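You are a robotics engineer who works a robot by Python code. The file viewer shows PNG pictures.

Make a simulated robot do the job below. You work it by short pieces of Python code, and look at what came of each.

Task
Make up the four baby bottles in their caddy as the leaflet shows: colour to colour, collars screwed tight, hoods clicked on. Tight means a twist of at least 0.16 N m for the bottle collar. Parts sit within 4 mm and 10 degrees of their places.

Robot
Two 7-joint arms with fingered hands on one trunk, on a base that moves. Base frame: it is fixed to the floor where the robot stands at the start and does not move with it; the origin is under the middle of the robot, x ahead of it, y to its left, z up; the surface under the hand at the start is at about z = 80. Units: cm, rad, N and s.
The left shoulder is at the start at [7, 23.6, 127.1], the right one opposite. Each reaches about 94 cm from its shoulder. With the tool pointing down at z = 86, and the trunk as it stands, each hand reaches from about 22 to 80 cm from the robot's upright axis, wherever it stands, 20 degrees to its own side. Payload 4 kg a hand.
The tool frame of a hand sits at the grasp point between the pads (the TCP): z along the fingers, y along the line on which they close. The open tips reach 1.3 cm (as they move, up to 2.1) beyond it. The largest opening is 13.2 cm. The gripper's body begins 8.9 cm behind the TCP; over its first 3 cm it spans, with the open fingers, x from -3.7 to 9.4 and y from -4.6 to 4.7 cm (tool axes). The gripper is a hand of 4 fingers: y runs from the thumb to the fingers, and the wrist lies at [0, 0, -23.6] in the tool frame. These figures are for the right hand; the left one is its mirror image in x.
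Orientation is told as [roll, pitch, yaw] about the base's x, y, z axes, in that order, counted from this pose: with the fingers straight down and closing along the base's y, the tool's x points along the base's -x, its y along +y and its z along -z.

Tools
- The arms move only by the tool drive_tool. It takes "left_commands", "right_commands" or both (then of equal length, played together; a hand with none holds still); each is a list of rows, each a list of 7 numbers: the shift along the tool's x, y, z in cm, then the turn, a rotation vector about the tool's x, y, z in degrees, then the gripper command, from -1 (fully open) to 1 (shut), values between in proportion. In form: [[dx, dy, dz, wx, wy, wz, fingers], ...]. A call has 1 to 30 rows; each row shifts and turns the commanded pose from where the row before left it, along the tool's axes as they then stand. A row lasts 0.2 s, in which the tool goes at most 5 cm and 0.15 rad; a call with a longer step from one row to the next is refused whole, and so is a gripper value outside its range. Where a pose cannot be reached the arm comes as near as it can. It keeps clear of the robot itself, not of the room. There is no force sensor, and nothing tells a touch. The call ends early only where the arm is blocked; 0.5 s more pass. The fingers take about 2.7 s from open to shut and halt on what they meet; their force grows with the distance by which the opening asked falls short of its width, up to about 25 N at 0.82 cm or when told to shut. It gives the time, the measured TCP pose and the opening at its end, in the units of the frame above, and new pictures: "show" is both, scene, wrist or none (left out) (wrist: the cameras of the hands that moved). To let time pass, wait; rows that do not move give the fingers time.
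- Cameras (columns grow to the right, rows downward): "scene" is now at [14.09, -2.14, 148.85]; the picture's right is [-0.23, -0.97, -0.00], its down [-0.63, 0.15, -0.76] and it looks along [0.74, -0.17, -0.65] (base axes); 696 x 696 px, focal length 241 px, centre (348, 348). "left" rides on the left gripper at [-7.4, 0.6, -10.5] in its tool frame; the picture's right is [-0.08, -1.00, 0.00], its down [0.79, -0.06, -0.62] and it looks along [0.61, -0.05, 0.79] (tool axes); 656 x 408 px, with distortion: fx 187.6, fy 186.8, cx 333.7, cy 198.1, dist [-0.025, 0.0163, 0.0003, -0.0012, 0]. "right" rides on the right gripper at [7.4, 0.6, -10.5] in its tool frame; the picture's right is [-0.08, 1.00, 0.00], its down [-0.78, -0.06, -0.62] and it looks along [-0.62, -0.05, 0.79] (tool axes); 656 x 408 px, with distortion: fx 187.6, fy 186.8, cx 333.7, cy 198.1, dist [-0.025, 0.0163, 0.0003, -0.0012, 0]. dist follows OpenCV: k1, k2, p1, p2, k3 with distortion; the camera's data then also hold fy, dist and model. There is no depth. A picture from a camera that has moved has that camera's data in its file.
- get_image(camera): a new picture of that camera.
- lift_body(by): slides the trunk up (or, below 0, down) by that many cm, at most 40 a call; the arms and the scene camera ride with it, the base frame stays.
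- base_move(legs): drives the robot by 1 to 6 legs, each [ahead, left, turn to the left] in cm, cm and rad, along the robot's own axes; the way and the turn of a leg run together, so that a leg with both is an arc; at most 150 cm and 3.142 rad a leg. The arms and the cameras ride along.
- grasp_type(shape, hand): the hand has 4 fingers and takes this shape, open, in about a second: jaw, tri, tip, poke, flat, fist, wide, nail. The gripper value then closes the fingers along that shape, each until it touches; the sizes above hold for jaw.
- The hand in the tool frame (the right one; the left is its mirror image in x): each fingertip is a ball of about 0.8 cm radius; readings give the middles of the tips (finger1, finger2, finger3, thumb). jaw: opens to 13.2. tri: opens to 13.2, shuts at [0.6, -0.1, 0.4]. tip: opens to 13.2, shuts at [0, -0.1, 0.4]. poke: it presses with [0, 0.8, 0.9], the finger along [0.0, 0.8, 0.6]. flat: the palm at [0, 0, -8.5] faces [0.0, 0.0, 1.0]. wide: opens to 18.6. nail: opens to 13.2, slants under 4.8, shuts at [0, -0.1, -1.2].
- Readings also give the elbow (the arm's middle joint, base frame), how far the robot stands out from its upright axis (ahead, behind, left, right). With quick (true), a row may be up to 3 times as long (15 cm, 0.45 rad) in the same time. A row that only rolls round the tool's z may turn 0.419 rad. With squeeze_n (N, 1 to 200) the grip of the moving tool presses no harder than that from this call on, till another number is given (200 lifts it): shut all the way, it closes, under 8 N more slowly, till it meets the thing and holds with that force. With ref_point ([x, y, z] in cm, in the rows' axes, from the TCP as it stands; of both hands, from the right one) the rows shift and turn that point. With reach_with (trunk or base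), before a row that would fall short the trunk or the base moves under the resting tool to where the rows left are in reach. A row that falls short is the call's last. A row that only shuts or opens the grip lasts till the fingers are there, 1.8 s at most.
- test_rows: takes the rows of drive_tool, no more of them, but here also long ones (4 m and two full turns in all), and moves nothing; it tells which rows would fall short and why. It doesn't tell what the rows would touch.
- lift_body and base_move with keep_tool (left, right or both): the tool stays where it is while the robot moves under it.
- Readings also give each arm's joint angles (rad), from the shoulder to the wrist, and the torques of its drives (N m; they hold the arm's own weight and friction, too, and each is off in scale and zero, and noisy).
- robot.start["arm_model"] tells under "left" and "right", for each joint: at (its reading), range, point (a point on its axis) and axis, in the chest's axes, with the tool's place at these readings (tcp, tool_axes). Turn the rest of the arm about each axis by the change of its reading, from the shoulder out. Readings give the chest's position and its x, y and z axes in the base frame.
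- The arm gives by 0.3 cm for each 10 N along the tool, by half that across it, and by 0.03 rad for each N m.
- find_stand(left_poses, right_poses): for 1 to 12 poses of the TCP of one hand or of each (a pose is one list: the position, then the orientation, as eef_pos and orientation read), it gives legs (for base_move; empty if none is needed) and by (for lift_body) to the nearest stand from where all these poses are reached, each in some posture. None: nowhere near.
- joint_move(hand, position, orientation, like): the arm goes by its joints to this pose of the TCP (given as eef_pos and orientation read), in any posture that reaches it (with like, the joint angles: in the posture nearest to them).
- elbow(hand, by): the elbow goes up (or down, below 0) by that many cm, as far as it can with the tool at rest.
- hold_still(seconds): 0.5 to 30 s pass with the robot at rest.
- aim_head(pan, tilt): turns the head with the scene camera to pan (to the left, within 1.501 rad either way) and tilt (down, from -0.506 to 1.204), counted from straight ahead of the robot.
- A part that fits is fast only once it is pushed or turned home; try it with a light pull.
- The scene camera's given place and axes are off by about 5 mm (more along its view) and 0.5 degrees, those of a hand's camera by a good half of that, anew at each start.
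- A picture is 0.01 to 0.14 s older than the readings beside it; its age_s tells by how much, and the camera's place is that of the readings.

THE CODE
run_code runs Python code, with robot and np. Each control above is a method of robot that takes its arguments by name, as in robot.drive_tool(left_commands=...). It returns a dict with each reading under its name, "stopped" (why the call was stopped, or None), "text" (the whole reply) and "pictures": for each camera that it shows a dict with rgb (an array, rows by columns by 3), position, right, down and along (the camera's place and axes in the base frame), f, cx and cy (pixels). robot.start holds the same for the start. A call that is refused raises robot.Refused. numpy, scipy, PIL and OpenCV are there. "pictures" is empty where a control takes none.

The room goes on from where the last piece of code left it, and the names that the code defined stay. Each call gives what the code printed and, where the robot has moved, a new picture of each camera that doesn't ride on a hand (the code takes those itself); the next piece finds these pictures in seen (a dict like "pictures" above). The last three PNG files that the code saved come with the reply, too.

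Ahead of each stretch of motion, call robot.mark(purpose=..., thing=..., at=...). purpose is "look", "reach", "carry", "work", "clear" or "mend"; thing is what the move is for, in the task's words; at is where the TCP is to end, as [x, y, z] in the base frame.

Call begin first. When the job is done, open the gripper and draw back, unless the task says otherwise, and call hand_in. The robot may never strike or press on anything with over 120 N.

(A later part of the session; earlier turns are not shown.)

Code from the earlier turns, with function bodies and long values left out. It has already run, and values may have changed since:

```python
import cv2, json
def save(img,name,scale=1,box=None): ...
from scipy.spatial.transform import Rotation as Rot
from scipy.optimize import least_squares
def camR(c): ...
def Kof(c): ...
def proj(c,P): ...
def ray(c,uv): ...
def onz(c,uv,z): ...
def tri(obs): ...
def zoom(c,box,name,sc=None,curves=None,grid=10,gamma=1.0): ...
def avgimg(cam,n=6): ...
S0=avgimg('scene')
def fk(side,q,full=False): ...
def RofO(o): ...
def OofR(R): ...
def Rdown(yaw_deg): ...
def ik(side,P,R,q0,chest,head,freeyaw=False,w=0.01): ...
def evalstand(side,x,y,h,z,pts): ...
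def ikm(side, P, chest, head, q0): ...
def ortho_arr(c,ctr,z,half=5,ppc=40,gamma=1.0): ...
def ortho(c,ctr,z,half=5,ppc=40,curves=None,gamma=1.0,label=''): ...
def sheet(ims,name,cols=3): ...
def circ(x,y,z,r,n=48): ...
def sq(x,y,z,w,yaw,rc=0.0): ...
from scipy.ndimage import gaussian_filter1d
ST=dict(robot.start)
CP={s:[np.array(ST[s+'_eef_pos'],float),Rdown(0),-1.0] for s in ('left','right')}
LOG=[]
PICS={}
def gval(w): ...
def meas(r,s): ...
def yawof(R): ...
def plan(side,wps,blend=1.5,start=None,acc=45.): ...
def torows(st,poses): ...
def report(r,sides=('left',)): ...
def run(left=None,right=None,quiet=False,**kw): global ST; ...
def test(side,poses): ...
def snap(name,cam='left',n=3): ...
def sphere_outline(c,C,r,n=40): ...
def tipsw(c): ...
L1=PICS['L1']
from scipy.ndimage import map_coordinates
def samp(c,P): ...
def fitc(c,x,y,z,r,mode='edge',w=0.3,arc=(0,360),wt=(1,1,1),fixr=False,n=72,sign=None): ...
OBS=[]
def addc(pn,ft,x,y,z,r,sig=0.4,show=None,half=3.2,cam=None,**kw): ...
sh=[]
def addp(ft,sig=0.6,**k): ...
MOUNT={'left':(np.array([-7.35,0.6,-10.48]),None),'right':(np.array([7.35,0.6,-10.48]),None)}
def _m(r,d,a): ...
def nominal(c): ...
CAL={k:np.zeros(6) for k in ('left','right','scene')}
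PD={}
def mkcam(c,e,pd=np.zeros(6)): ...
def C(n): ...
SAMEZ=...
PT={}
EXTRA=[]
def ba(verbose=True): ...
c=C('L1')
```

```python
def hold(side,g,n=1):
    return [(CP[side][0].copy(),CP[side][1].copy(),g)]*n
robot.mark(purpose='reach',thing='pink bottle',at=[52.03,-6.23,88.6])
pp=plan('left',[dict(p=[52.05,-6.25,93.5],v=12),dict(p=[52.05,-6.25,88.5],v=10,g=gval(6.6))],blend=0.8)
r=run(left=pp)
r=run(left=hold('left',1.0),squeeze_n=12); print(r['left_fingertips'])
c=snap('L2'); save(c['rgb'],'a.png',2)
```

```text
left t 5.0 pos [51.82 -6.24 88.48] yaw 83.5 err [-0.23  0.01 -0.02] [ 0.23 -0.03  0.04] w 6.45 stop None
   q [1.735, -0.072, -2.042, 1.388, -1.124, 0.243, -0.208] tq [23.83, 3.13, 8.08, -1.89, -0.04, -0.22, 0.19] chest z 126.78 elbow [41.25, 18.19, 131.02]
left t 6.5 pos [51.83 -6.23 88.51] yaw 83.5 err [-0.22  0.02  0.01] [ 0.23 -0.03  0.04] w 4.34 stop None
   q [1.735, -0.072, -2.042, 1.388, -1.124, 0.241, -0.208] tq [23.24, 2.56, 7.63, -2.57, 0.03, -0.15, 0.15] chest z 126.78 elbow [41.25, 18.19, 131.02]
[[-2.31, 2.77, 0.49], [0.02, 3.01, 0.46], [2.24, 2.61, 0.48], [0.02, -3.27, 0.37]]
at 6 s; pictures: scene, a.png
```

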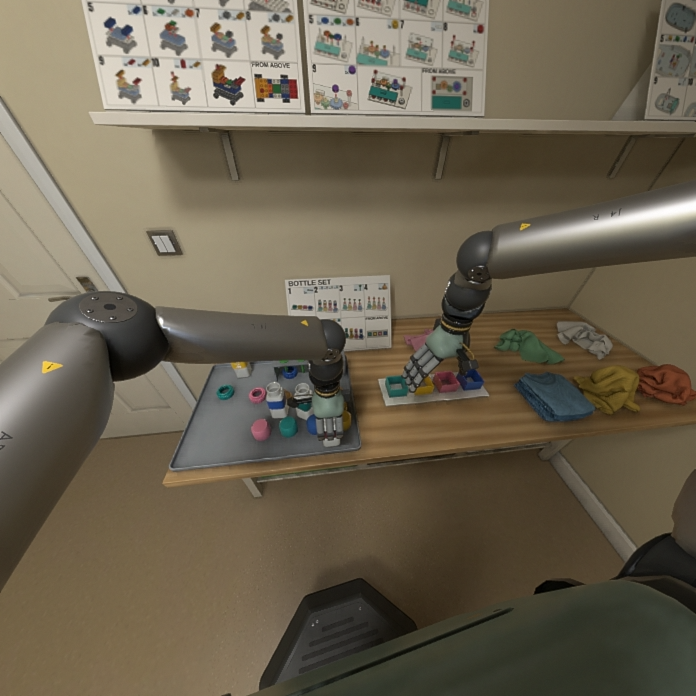

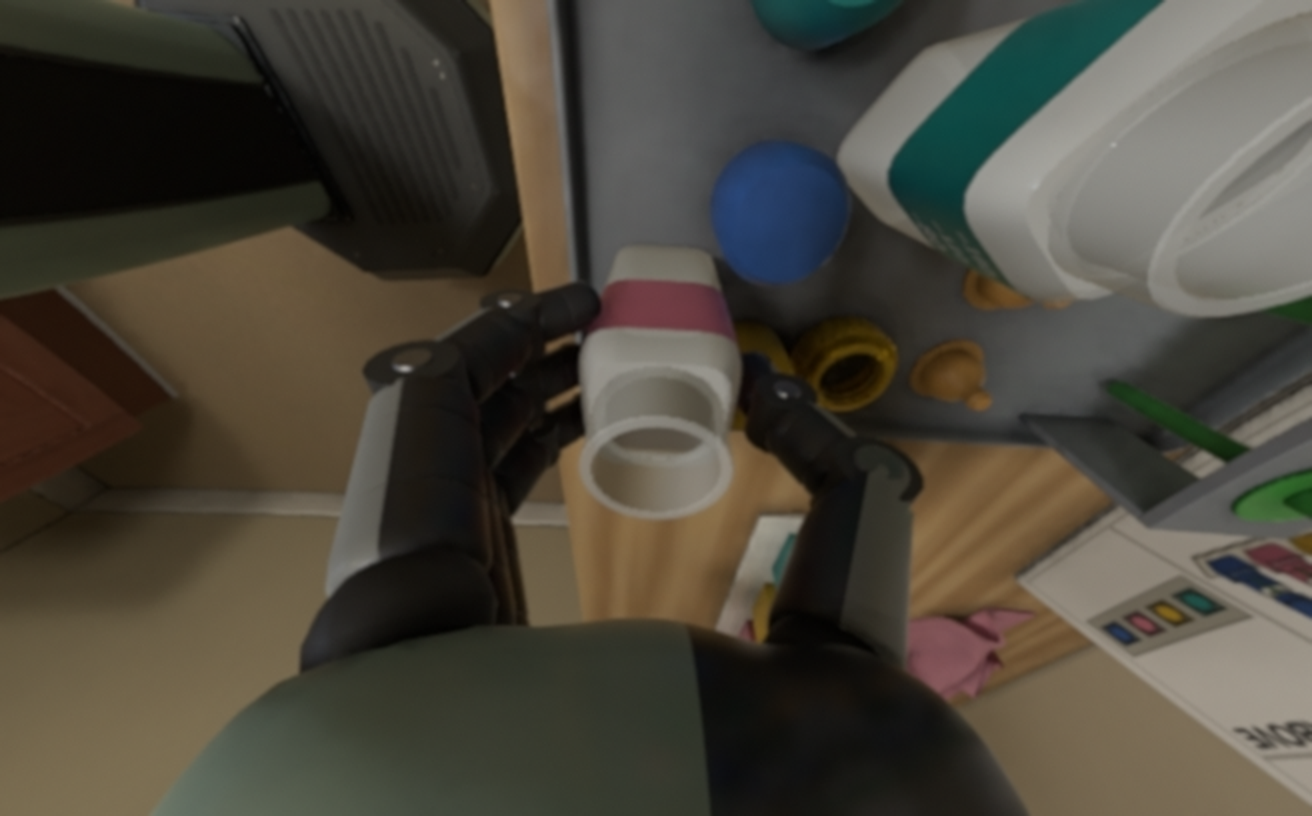

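```python
robot.mark(purpose='carry',thing='pink bottle',at=[63.2,-50.2,88.9])
r=run(left=plan('left',[dict(p=[52.05,-6.25,94],v=12)]))
c=snap('L3'); 
sh=[]
for n,z in (('L2',92.95),('L3',92.95+ST['left_eef_pos'][2]-88.5)):
    v=addc(n,None,52,-6.2,z,1.86,show=sh,cam=C(n),mode='ridge'); c=PICS[n]; print(c['tR'].T@(v[:3]-c['tp']))
sheet(sh,'a.png')
def resync(r):
    global ST
    ST=r; LOG.append(r)
    for s in ('left','right'): CP[s][0],CP[s][1]=meas(r,s)
    print(r['text'])
before={s:meas(ST,s) for s in ('left','right')}
r=robot.lift_body(by=8); resync(r)
```

```text
left t 7.6 pos [51.99 -5.98 94.  ] yaw 83.5 err [-0.06  0.27  0.  ] [ 0.11 -0.01  0.04] w 4.33 stop None
   q [1.826, -0.044, -1.976, 1.436, -1.192, 0.302, -0.197] tq [22.77, 2.75, 7.71, -2.63, -0.13, -0.06, 0.11] chest z 126.78 elbow [41.06, 18.93, 134.14]
L2 None [51.98 -6.07 92.95  1.78] 0.011
[-0.2  -0.13 -4.44]
L3 None [51.99 -6.13 98.45  1.81] 0.019
[ 0.14 -0.02 -4.45]
time: 9.2
left_eef_pos: [52.06, -6.14, 101.84]
left_orientation: [0.0, -0.002, 1.458]
left_width: 4.33
left_shape: jaw
left_fingertips: [[-2.31, 2.77, 0.49], [0.02, 3.01, 0.46], [2.24, 2.61, 0.48], [-0.03, -3.37, 0.24]]
left_joint angles: [1.824, -0.045, -1.984, 1.433, -1.183, 0.302, -0.197]
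left_joint torques: [24.14, 3.79, 8.44, -2.38, -0.18, -0.06, 0.23]
left_elbow: [40.69, 19.18, 142.42]
right_eef_pos: [50.2, -33.6, 111.16]
right_orientation: [0.002, 0.002, 0.0]
right_width: 13.18
right_shape: jaw
right_fingertips: [[2.23, 7.4, 0.43], [0.03, 7.43, 0.49], [-2.34, 7.49, 0.45], [0.03, -7.48, 0.33]]
right_joint angles: [-0.682, 2.391, 0.52, 1.929, -1.026, 0.445, 0.969]
right_joint torques: [15.91, 6.1, 7.31, -3.52, -0.12, -0.04, -0.04]
right_elbow: [25.91, -46.12, 153.72]
trunk travel left (down, up): [-83.0, 11.0]
robot x, y, heading: [0.16, 0.25, 0.002]
stands out: [59.2, 28.8, 29.8, 54.8]
chest position: [0.54, -0.27, 135.0]
chest axes: [[1.0, 0.0, -0.004], [0.0, 1.0, 0.0017], [0.004, -0.0017, 1.0]]
head pan, tilt: [-0.23, 0.703]
at 9 s; pictures: scene, a.png
```

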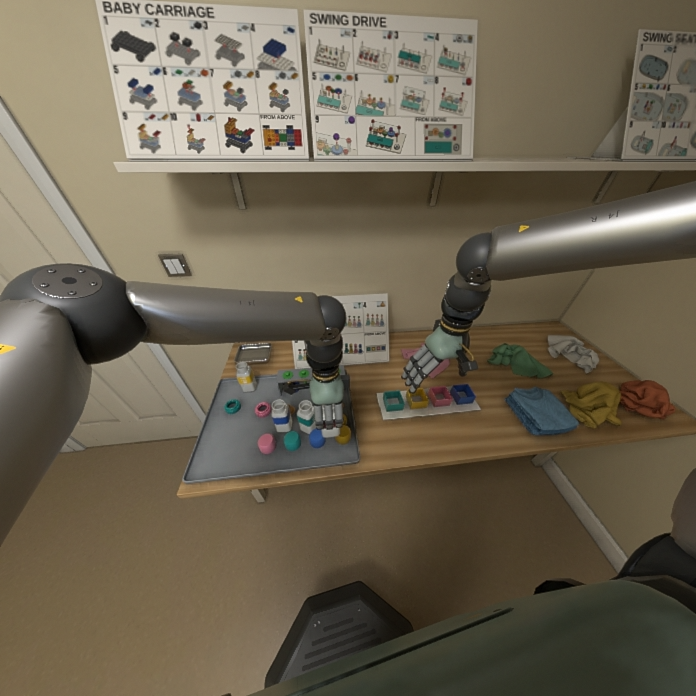

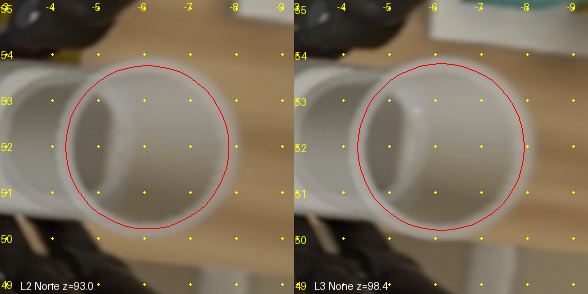

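```python
S2=snap('S2','scene'); snap('R1','right'); snap('L4')
print('shelf',tri([(C('S0'),(91,114)),(C('S2'),(114,163))]))
r=robot.base_move(legs=[[24.6,-30.3,-0.32]]); resync(r)
S3=snap('S3','scene'); c=snap('L5'); save(c['rgb'],'a.png',2); c=snap('R2','right'); save(c['rgb'],'b.png',2)
```

```text
shelf (array([ 93.61,  33.09, 152.18]), [[-0.4, -0.0], [0.3, -0.0]])
time: 12.1
left_eef_pos: [66.41, -56.67, 101.85]
left_orientation: [0.002, -0.008, 1.125]
left_width: 4.33
left_shape: jaw
left_fingertips: [[-2.31, 2.77, 0.49], [0.02, 3.01, 0.46], [2.24, 2.61, 0.48], [-0.03, -3.37, 0.24]]
left_joint angles: [1.824, -0.047, -1.984, 1.433, -1.185, 0.304, -0.195]
left_joint torques: [24.04, 3.65, 8.41, -2.49, -0.13, -0.21, 0.23]
left_elbow: [63.95, -29.43, 142.65]
right_eef_pos: [55.65, -81.96, 111.07]
right_orientation: [0.004, 0.003, -0.334]
right_width: 13.18
right_shape: jaw
right_fingertips: [[2.23, 7.4, 0.43], [0.03, 7.43, 0.49], [-2.34, 7.49, 0.45], [0.03, -7.48, 0.33]]
right_joint angles: [-0.682, 2.391, 0.518, 1.929, -1.026, 0.447, 0.969]
right_joint torques: [15.99, 5.97, 7.56, -3.65, -0.14, -0.2, -0.02]
right_elbow: [28.73, -85.89, 153.78]
trunk travel left (down, up): [-82.9, 11.1]
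robot x, y, heading: [19.25, -33.7, -0.331]
stands out: [59.2, 28.8, 29.6, 55.0]
chest position: [19.7, -34.26, 134.9]
chest axes: [[0.9451, -0.3269, -0.0045], [0.3269, 0.9451, 0.0025], [0.0034, -0.0039, 1.0]]
head pan, tilt: [-0.23, 0.703]
at 12 s; pictures: scene, a.png, b.png
```

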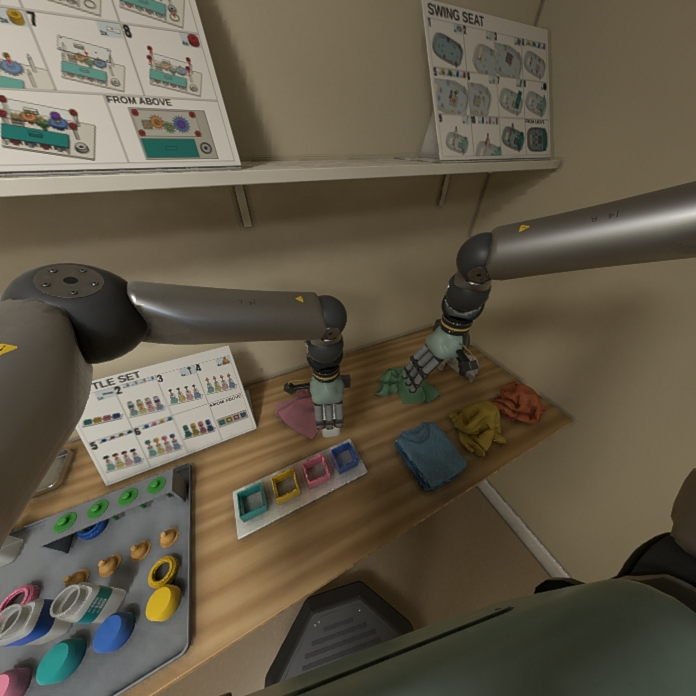

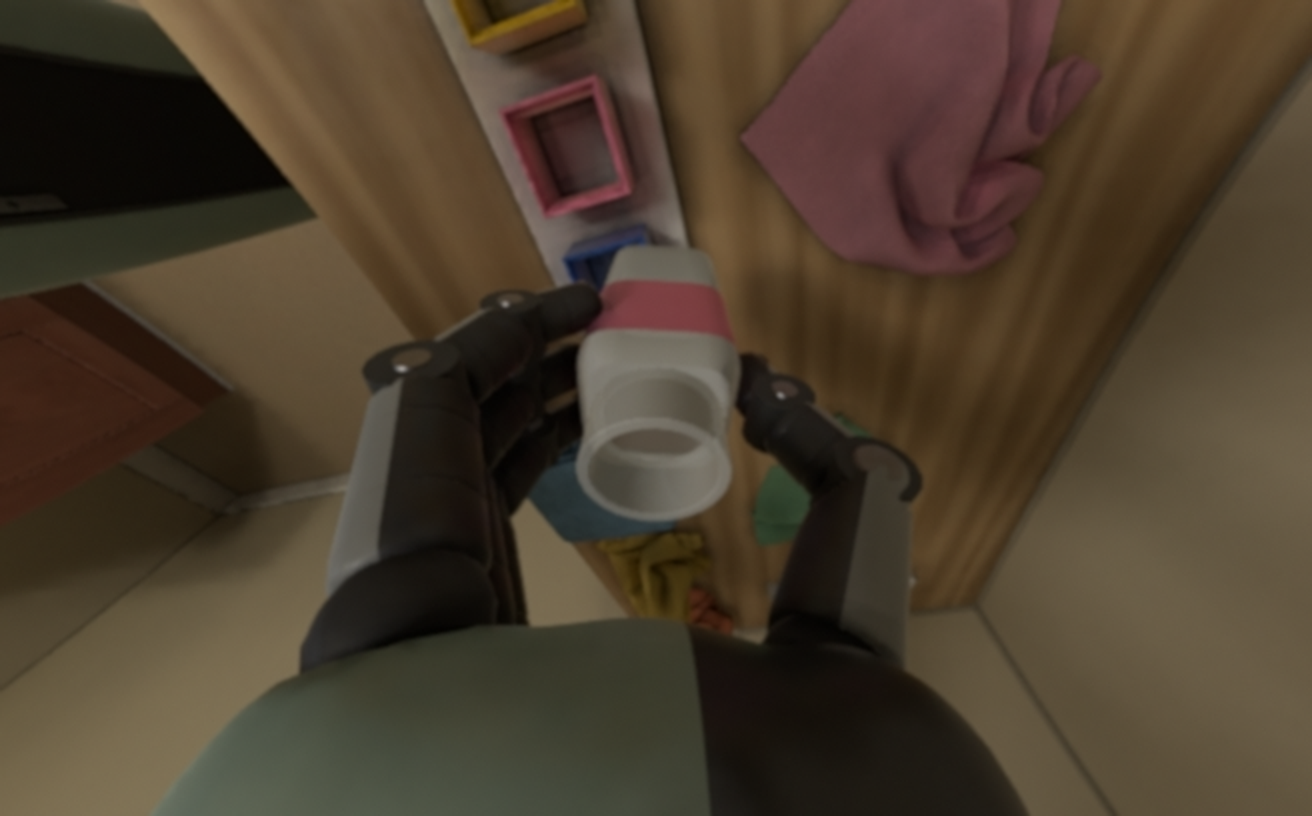

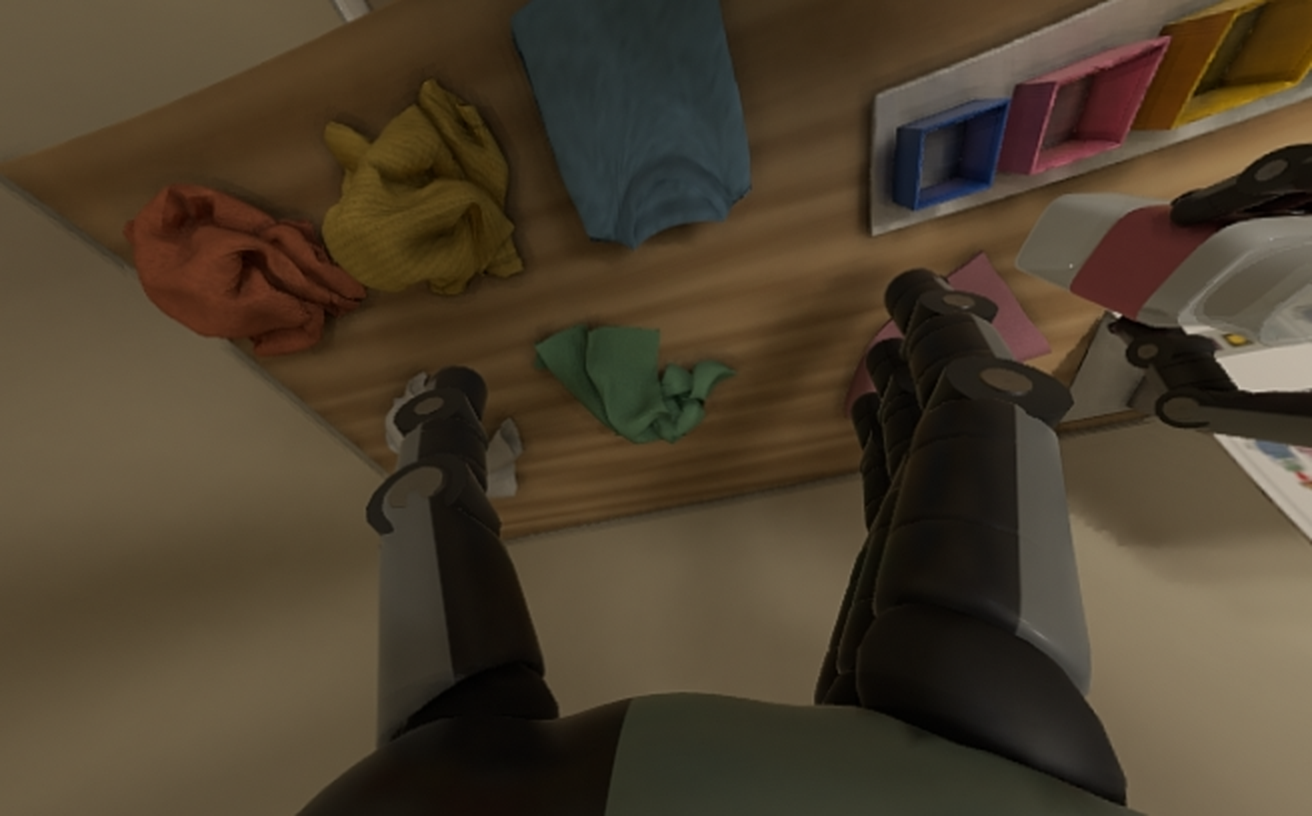

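```python
robot.mark(purpose='look',thing='caddy and tray',at=ST['left_eef_pos'])
r=robot.aim_head(pan=0.5,tilt=1.0); ST=r
S4=snap('S4','scene'); print({k:v for k,v in S4.items() if k not in('rgb',)})
SOCK={'teal':[64.85,-31.75],'yellow':[63.9,-40.85],'pink':[62.95,-49.95],'blue':[62.0,-59.05]}; CYAW=-6.1
cv=[sq(*SOCK[k],85.0,6.25,CYAW) for k in SOCK]
sheet([ortho(C(n),(62.5,-52),85,11,30,curves=cv,gamma=0.6,label=n) for n in ('L5','R2','S4','R1')],'a.png',2)
zoom(C('S4'),(60,180,560,460),'b.png',grid=0,sc=3)
```

```text
{'position': array([ 31.49, -34.66, 154.43]), 'right': array([ 0.16, -0.99, -0.  ]), 'down': array([-0.83, -0.14, -0.54]), 'along': array([ 0.53,  0.09, -0.84]), 'f': 241.2, 'cx': 348.0, 'cy': 348.0, 'age_s': 0.027, 'cam': 'scene'}
at 14 s; pictures: scene, a.png, b.png
```

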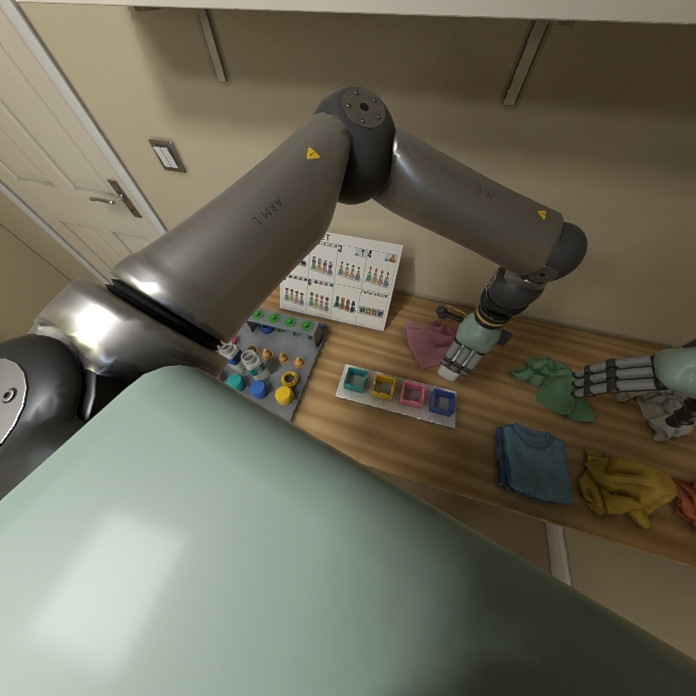

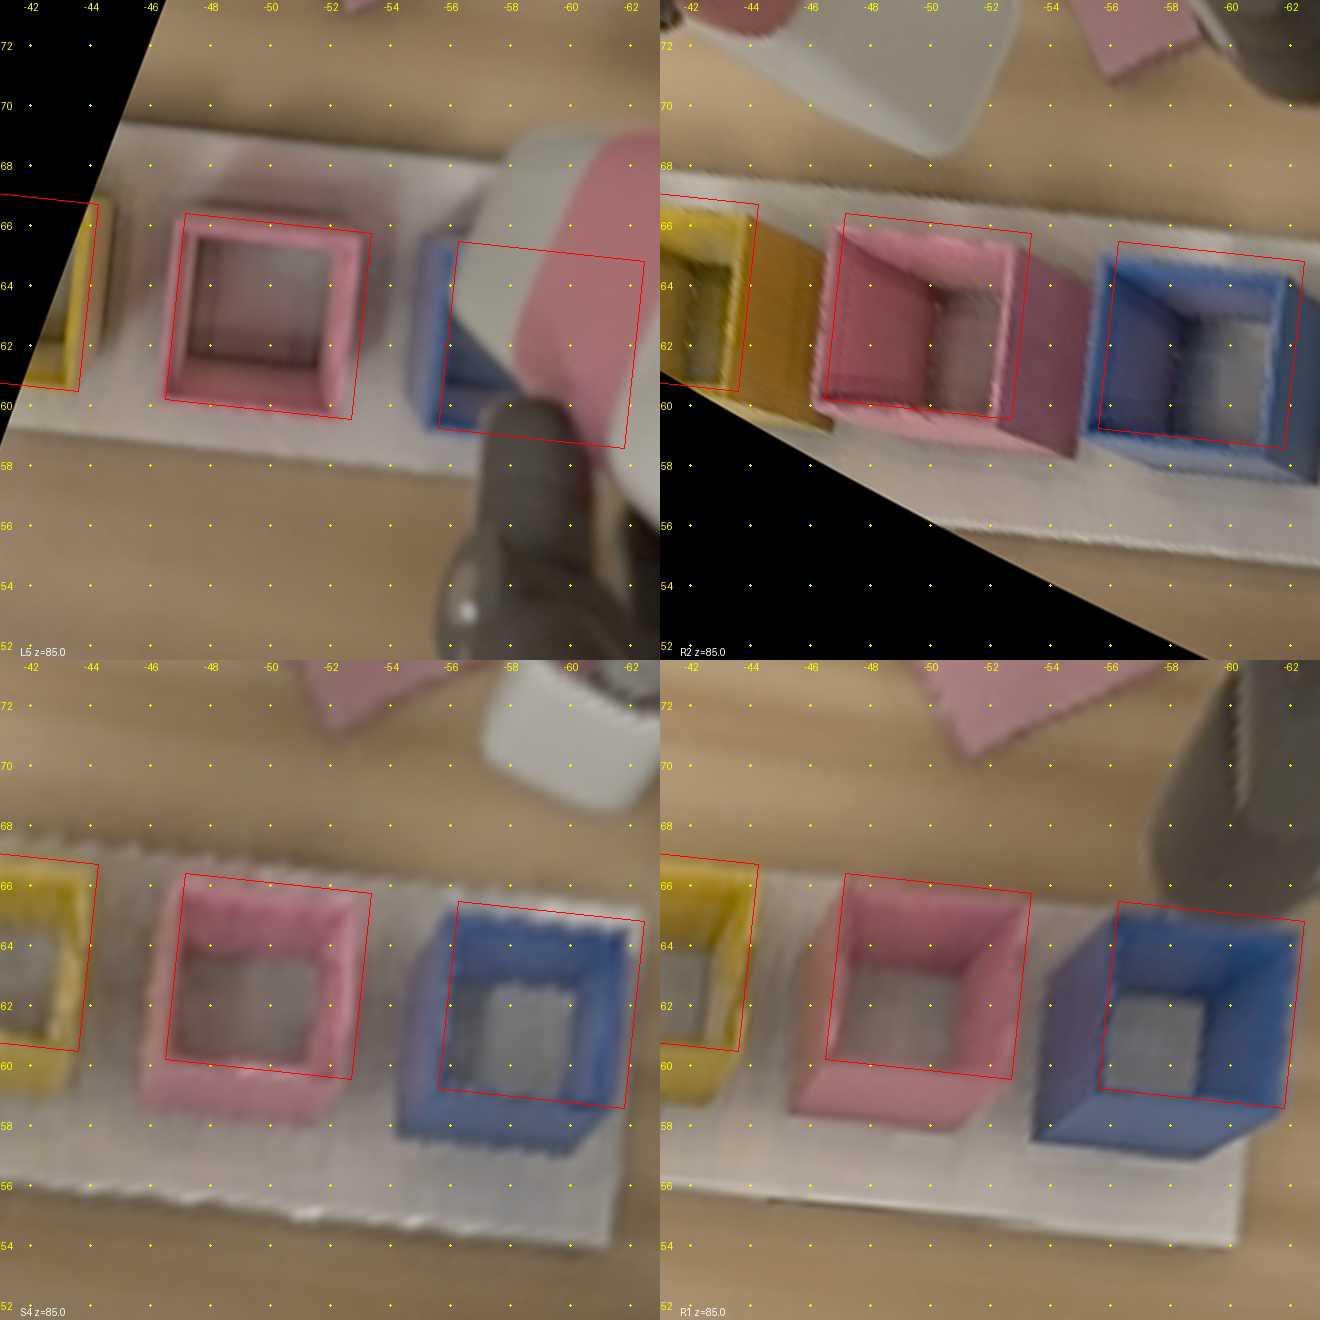

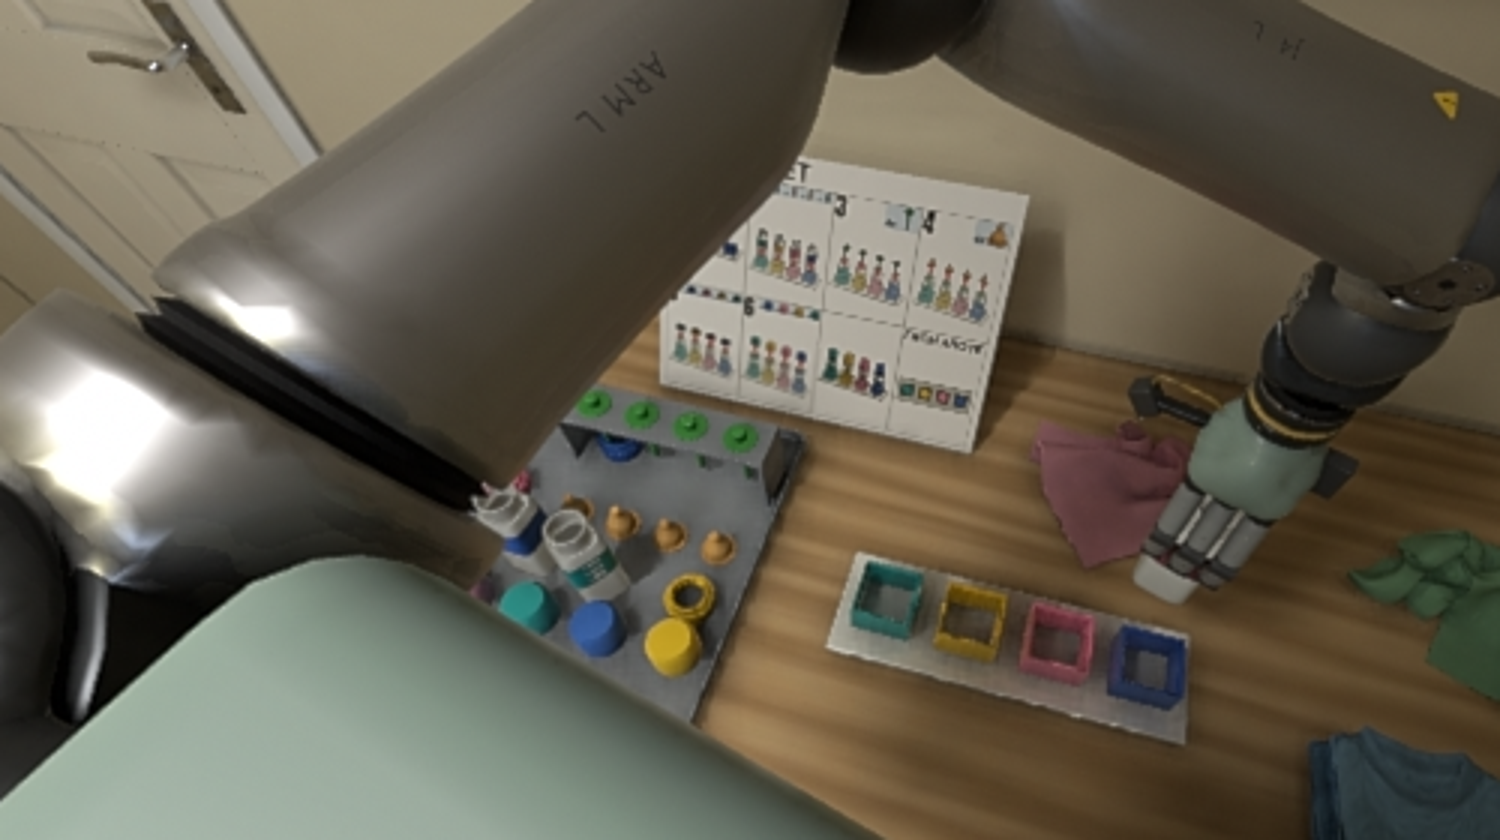

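```python
def H(n,yaw=83.9,p=(0,0,0),R=None):
    """the hand camera of picture n, with the tool put at p, R (default: straight down at yaw)"""
    c=dict(C(n)); mp,mR=MOUNT[c['cam']]; Rt=Rdown(yaw) if R is None else R
    c['nom']=(np.array(p,float)+Rt@mp,mR@Rt.T); return mkcam(c,CAL[c['cam']])
def fitsq(c,x,y,z,w,yaw,sides=(0,1,2,3),win=0.3,frac=0.6,fixw=False,fixyaw=False,wt=(1,1,1),sign=None):
    # sides: 0 +x(far), 1 +y(left), 2 -x(near), 3 -y(right)
    for it in range(3):
        pts=[];nr=[]
        for k in sides:
            a=np.radians(yaw+90*k); n=np.array([np.cos(a),np.sin(a)]); t=np.array([-n[1],n[0]])
            ss=np.linspace(-frac*w/2,frac*w/2,15); rr=w/2+np.linspace(-win-0.2,win+0.2,61); dr=rr[1]-rr[0]
            P2=np.array([x,y])+ss[:,None,None]*t+rr[None,:,None]*n
            I=samp(c,np.concatenate([P2,np.full(P2.shape[:2]+(1,),z)],2))*np.array(wt)
            g=gaussian_filter1d(I,0.04/dr,axis=1,order=1,mode='nearest'); G=np.nan_to_num(np.linalg.norm(g,axis=2) if sign is None else g@np.array(sign,float)); G[:,np.abs(rr-w/2)>win]=0
            kk=G.argmax(1); ok=G.max(1)>0.3*np.median(G.max(1))
            pts.append(P2[np.arange(15),kk][ok]); nr+= [k]*ok.sum()
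        pts=np.concatenate(pts); nr=np.array(nr)
        def f(v):
            a=np.radians((yaw if fixyaw else v[3])+90*nr); return np.r_[(pts[:,0]-v[0])*np.cos(a)+(pts[:,1]-v[1])*np.sin(a)-(w if fixw else v[2])/2,1e-3*(v-[x,y,w,yaw])]
        s=least_squares(f,np.array([x,y,w,yaw],float),loss='cauchy',f_scale=0.04); x,y,w,yaw=s.x; win=max(0.12,win*0.6)
    return np.array([x,y,z,w,yaw]),np.median(np.abs(s.fun))
v,e=fitsq(C('L5'),62.9,-49.7,85,6.25,-6.1,wt=(0.3,1,1),sign=(0,-1,0)); print(v,e)
h=H('L5',90)
m,e=fitc(h,0,0,4.4,1.8,mode='ridge'); print('mouth',m,e)
sheet([ortho(C('L5'),v[:2],85,4.5,70,curves=[sq(*v)],gamma=0.6),ortho(C('L5'),v[:2],80.9,4.5,70,gamma=0.6),
  ortho(h,(0,0),-8.1,4.5,70,curves=[sq(m[0],m[1],-8.1,4.7,0,0.8)],gamma=0.6),ortho(h,(0,0),0.7,4.5,70,curves=[sq(m[0],m[1],0.7,4.7,0,0.8),sq(m[0],m[1],-3.4,4.7,0,0.8),circ(*m)],gamma=0.6)],'a.png',2)
```

```text
[ 62.85 -49.62  85.     6.3   -5.91] 0.01168935898275314
mouth [ 0.08 -0.07  4.4   1.85] 0.011065868982440663
at 14 s; pictures: a.png
```

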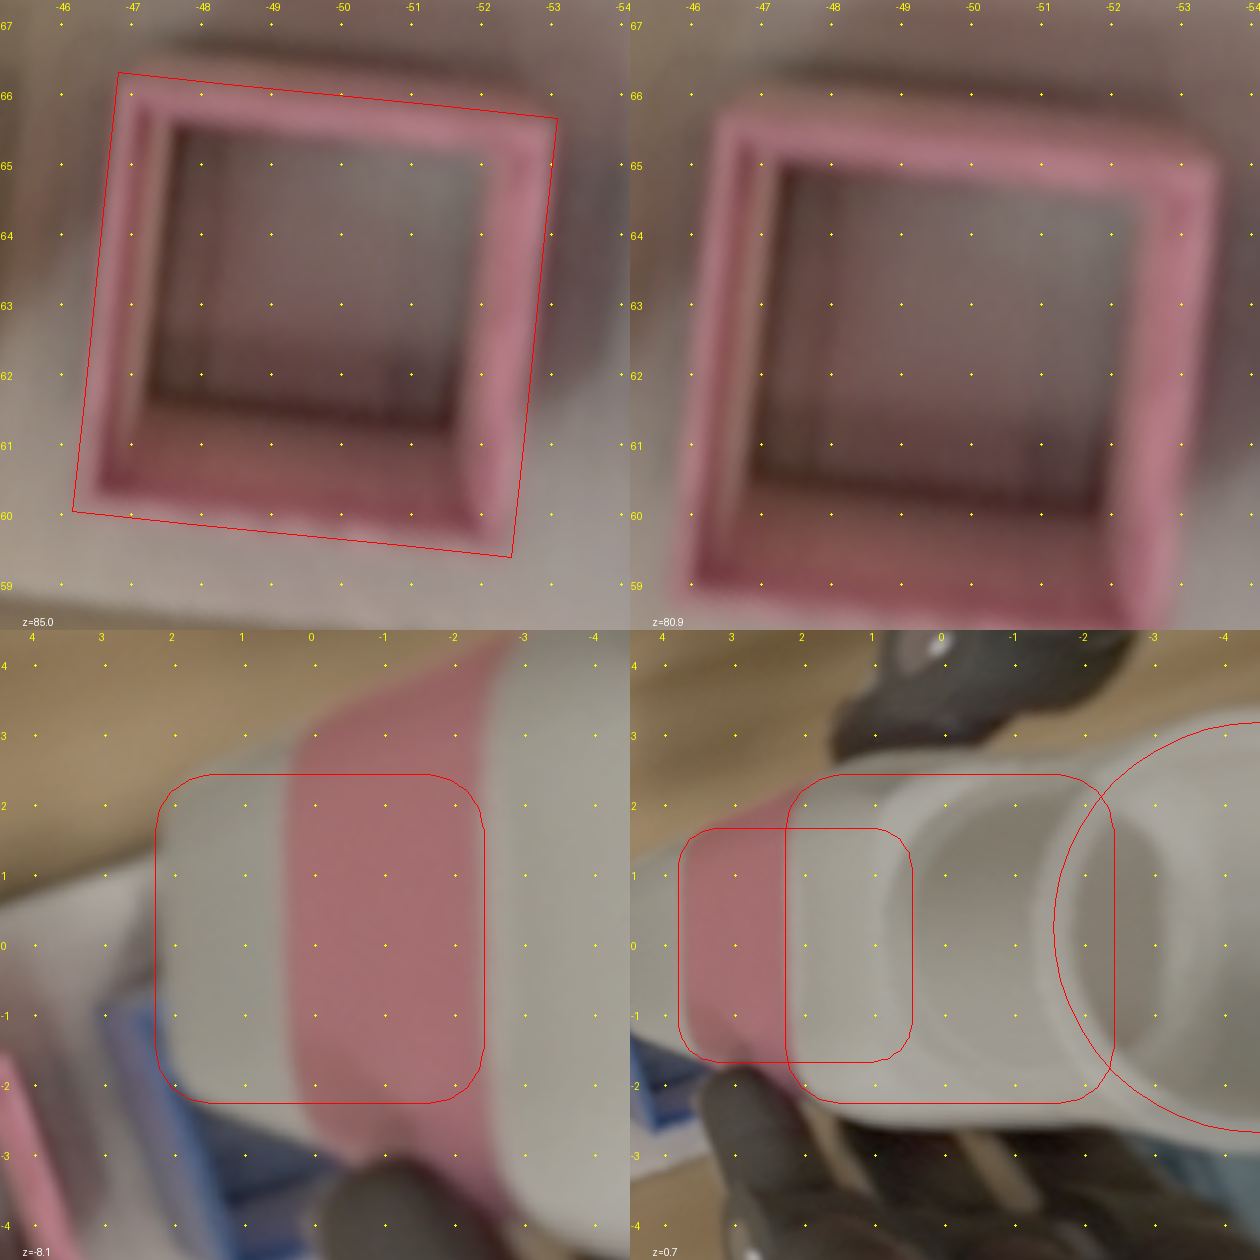

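```python
robot.mark(purpose='carry',thing='pink bottle',at=[62.8,-49.55,89.0])
pp=plan('left',[dict(p=[62.8,-49.55,96.5],yaw=84.1,v=15),dict(p=[62.8,-49.55,94.0],v=8)],blend=1)
test('left',pp+plan('left',[dict(p=[62.8,-49.55,88.9])],start=pp[-1]))
r=run(left=pp)
c=snap('L6'); snap('R3','right'); c=C('L6')
v,e=fitsq(c,62.85,-49.62,85,6.3,-5.9,wt=(0.3,1,1),sign=(0,-1,0),sides=(1,),fixw=True); print(v,e)
zb=c['tp'][2]-8.1
cv=[sq(62.85,-49.62,85,6.3,-5.9),sq(62.85,-49.62,zb,4.7,-5.9,0.8)]
zoom(c,(260,60,400,200),'a.png',curves=cv,gamma=0.6)
zoom(C('R3'),(480,0,656,130),'b.png',curves=cv,gamma=0.6)
```

```text
11 rows: every row is in reach
left fingertips at the last pose, as now bent (base frame): [[60.2, -46.9, 88.4], [59.7, -49.2, 88.4], [59.8, -51.5, 88.4], [66.0, -49.8, 88.6]]
left t 15.3 pos [ 62.64 -49.41  94.06] yaw 84.0 err [-0.16  0.14  0.06] [-0.14  0.3  -0.1 ] w 4.33 stop None
   q [1.66, 0.133, -1.99, 1.707, -1.152, 0.033, 0.222] tq [22.58, 1.46, 8.28, -0.19, 0.02, -0.2, 0.22] chest z 134.94 elbow [67.07, -23.14, 136.93]
[ 62.86 -49.57  85.     6.3   -6.6 ] 0.008212721224114539
at 15 s; pictures: scene, a.png, b.png
```

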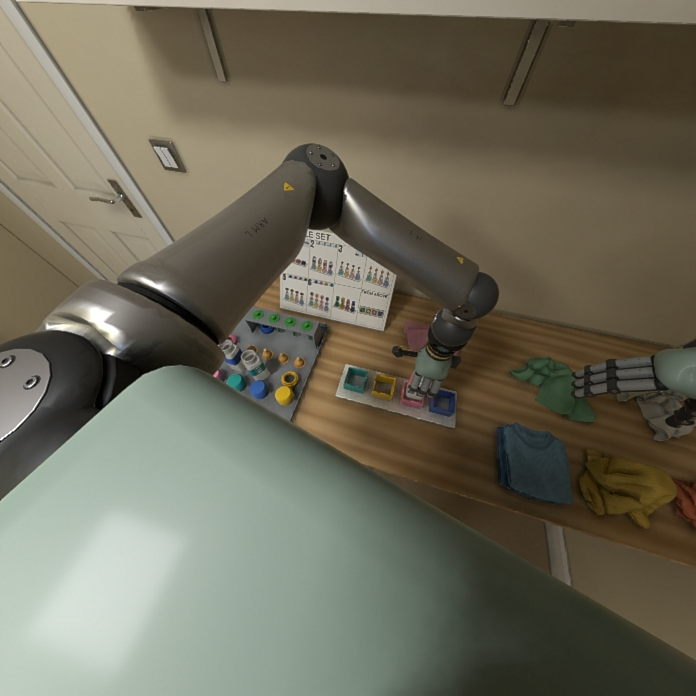

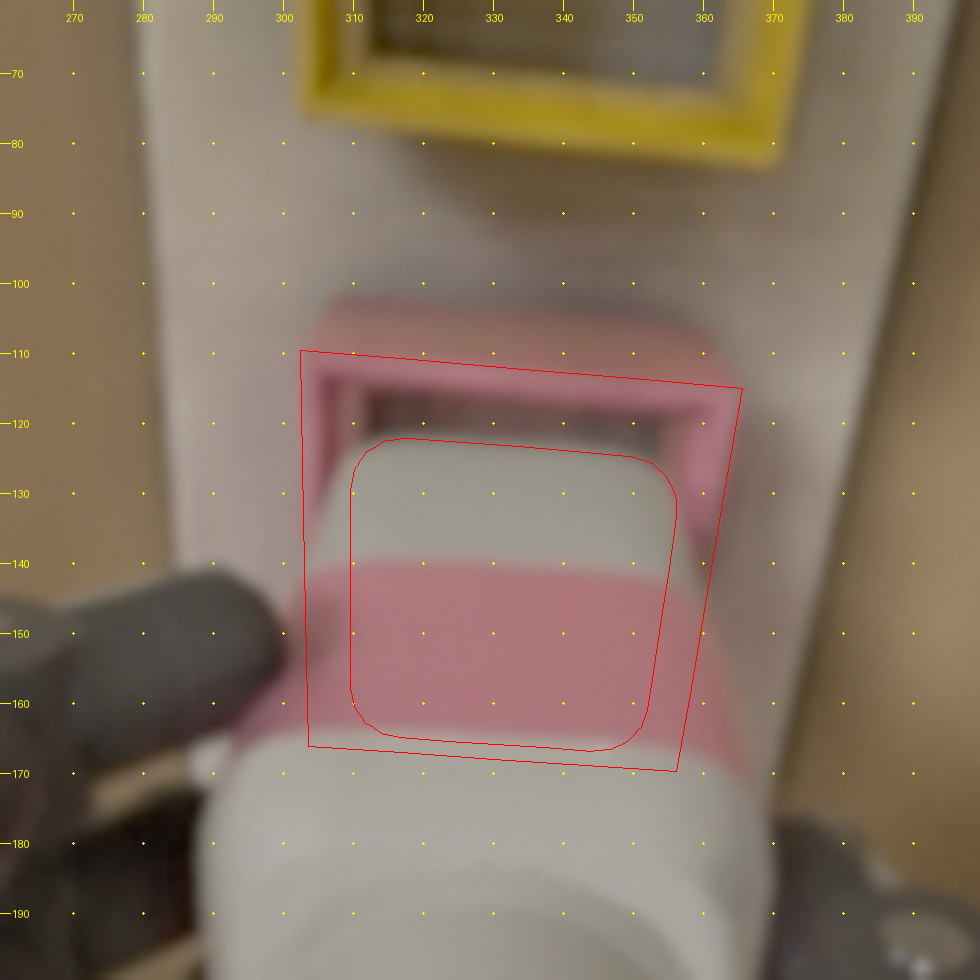

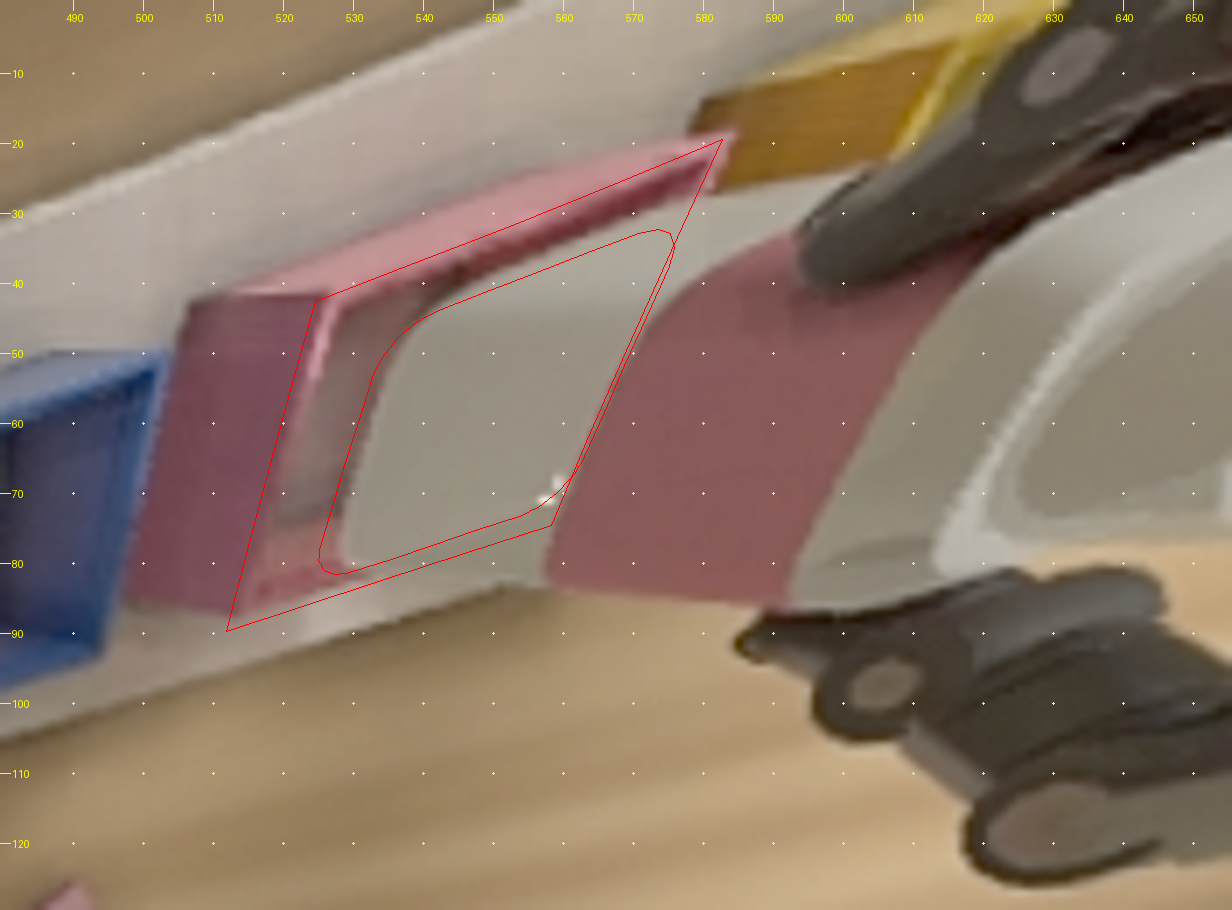

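```python
def wrench(r,r0,side='left'):
    q=np.array(r[side+'_joint angles']); p,R,pts,axs=fk(side,q,True); Rc=np.array(r['chest axes']).T
    J=np.vstack([Rc@(np.cross(axs,p-pts).T/100),Rc@axs.T])
    dt=np.array(r[side+'_joint torques'])-np.array(r0[side+'_joint torques'])
    W=1/np.array([.6,.6,.35,.35,.1,.1,.05])
    A=np.vstack([J.T*W[:,None],np.diag([1/30]*3+[1/0.5]*3)])
    return np.linalg.lstsq(A,np.r_[dt*W,np.zeros(6)],rcond=None)[0]   # what the tool exerts
robot.mark(purpose='carry',thing='pink bottle',at=[62.85,-49.6,88.8])
r0=run(left=plan('left',[dict(p=[62.88,-49.62,89.5],yaw=83.9,v=6)]))
r=run(left=plan('left',[dict(p=[62.88,-49.62,88.65],v=2)])); print(wrench(r,r0),r['left_fingertips'])
c=snap('L7'); snap('R4','right'); h=H('L7',90)
m,e=fitc(h,0,0,4.4,1.8,mode='ridge'); print('mouth',m,e)
zoom(C('L7'),(240,60,420,270),'a.png',gamma=0.6)
zoom(C('R4'),(480,0,656,130),'b.png',gamma=0.6)
```

```text
left t 16.8 pos [ 62.82 -49.49  89.46] yaw 84.0 err [-0.06  0.13 -0.04] [-0.08  0.3   0.1 ] w 4.33 stop None
   q [1.581, 0.099, -2.049, 1.627, -1.091, -0.014, 0.18] tq [22.45, 0.69, 8.23, -0.24, 0.16, -0.1, 0.16] chest z 135.12 elbow [66.83, -24.69, 133.94]
left t 17.6 pos [ 62.74 -49.48  88.85] yaw 84.0 err [-0.14  0.14  0.2 ] [-0.14  0.3   0.1 ] w 4.38 stop None
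   q [1.571, 0.096, -2.056, 1.613, -1.082, -0.019, 0.169] tq [19.65, 0.29, 6.68, -0.75, 0.62, -0.28, 0.13] chest z 135.12 elbow [66.66, -24.43, 133.51]
[ 0.95 -2.12 -8.41  0.13  0.13 -0.03] [[-2.31, 2.56, 0.4], [0.02, 3.01, 0.46], [2.24, 2.61, 0.48], [-0.03, -3.37, 0.24]]
mouth [ 0.1  -0.16  4.4   1.87] 0.021727943571029806
at 18 s; pictures: scene, a.png, b.png
```

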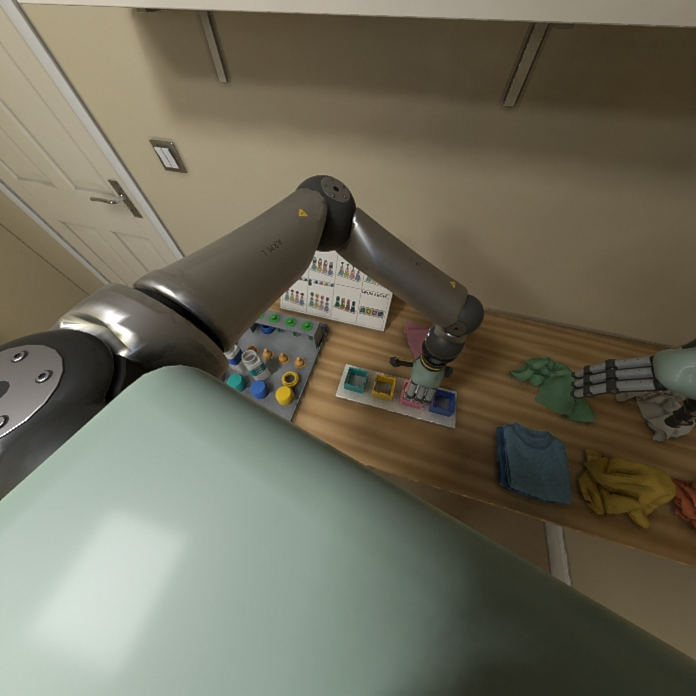

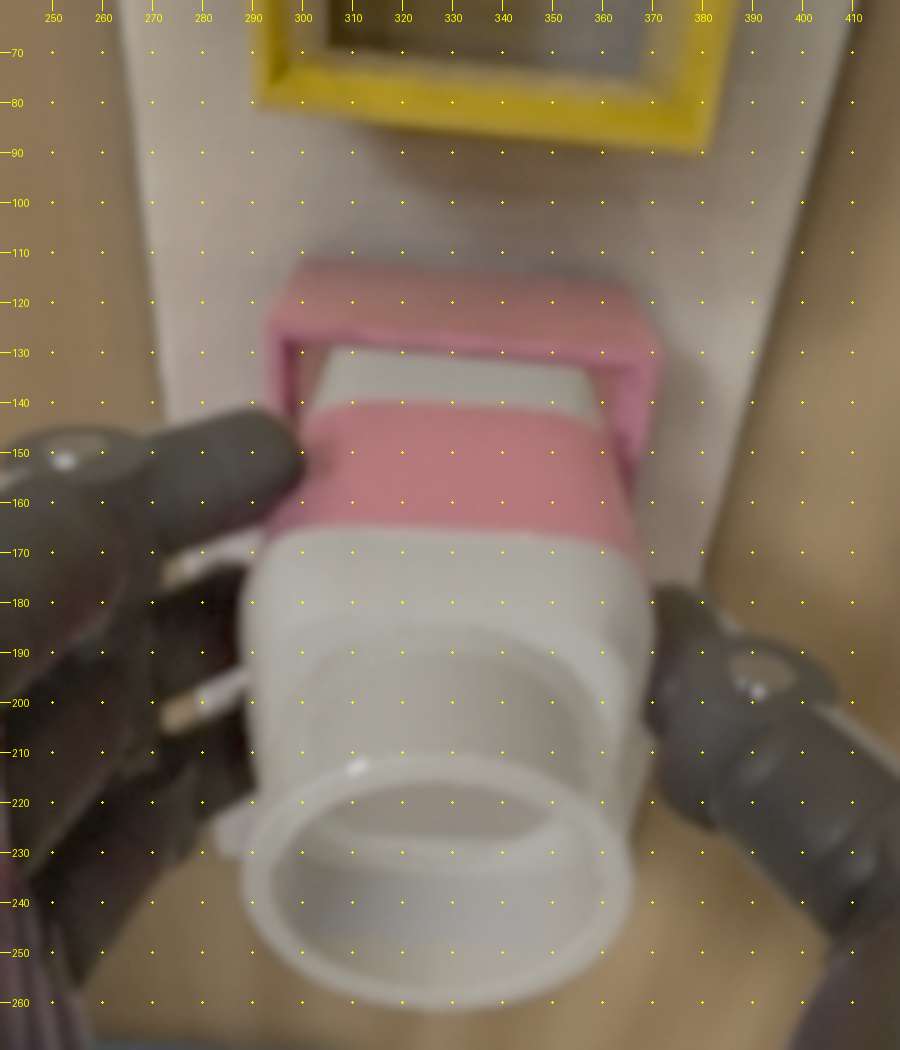

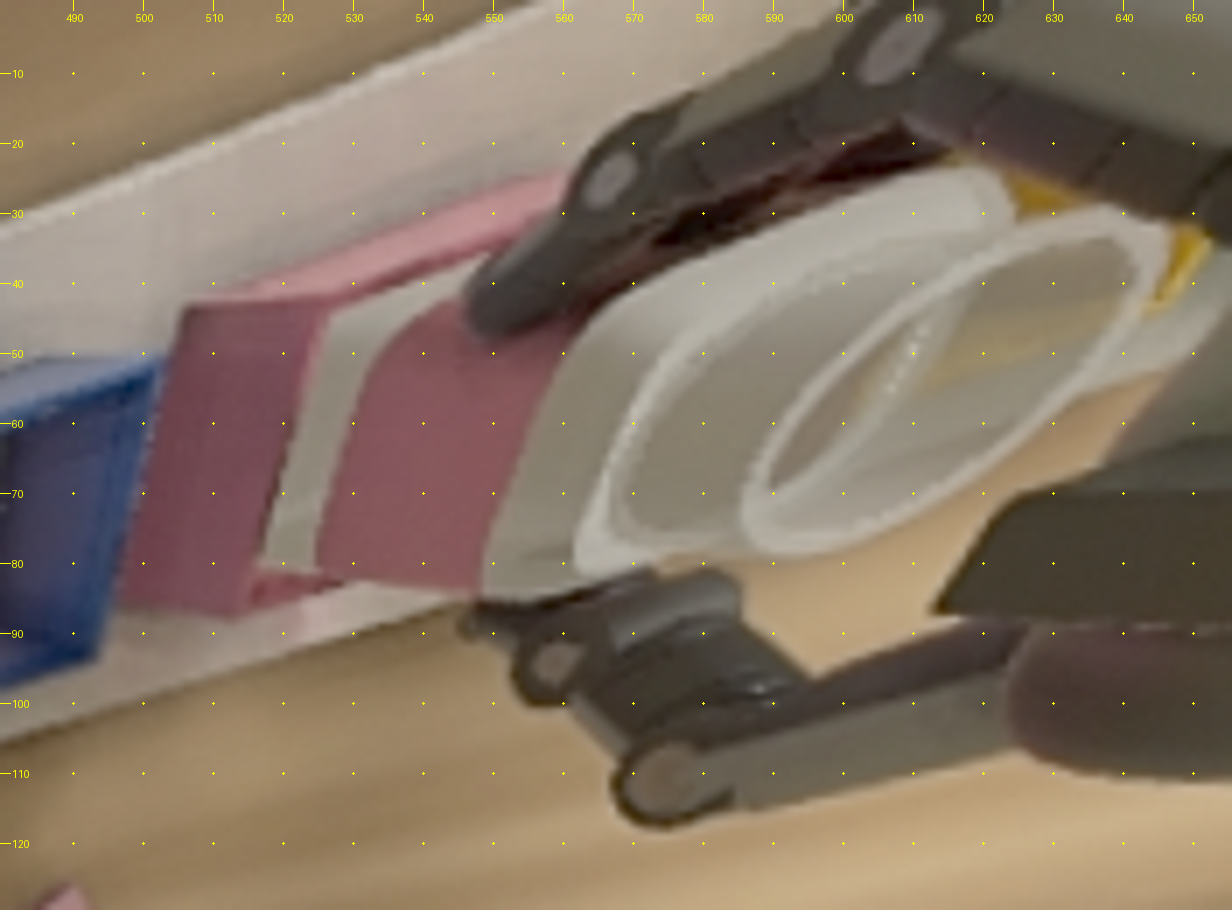

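```python
sh=[]
for pn in ('S1','S2','R0','R1'):
    addc(pn,'yellow mouth0',86.0,21.7,92.9,1.86,show=sh,cam=C(pn),mode='ridge',w=0.5,half=4,sig=0.7)
for pn in ('S1','S2','R0','R1'): sh.append(ortho(C(pn),(85.5,21.7),80.4,4,37,gamma=0.8))
for pn in ('S1','S2','R0','R1'): sh.append(ortho(C(pn),(85.5,21.7),85.1,4,37,gamma=0.8))
sheet(sh,'a.png',4)
```

```text
S1 yellow mouth0 [85.86 21.32 92.9   1.83] 0.048
S2 yellow mouth0 [85.8  21.27 92.9   1.85] 0.040
R0 yellow mouth0 [85.31 21.24 92.9   1.8 ] 0.085
R1 yellow mouth0 [85.39 21.03 92.9   1.75] 0.051
at 18 s; pictures: a.png
```

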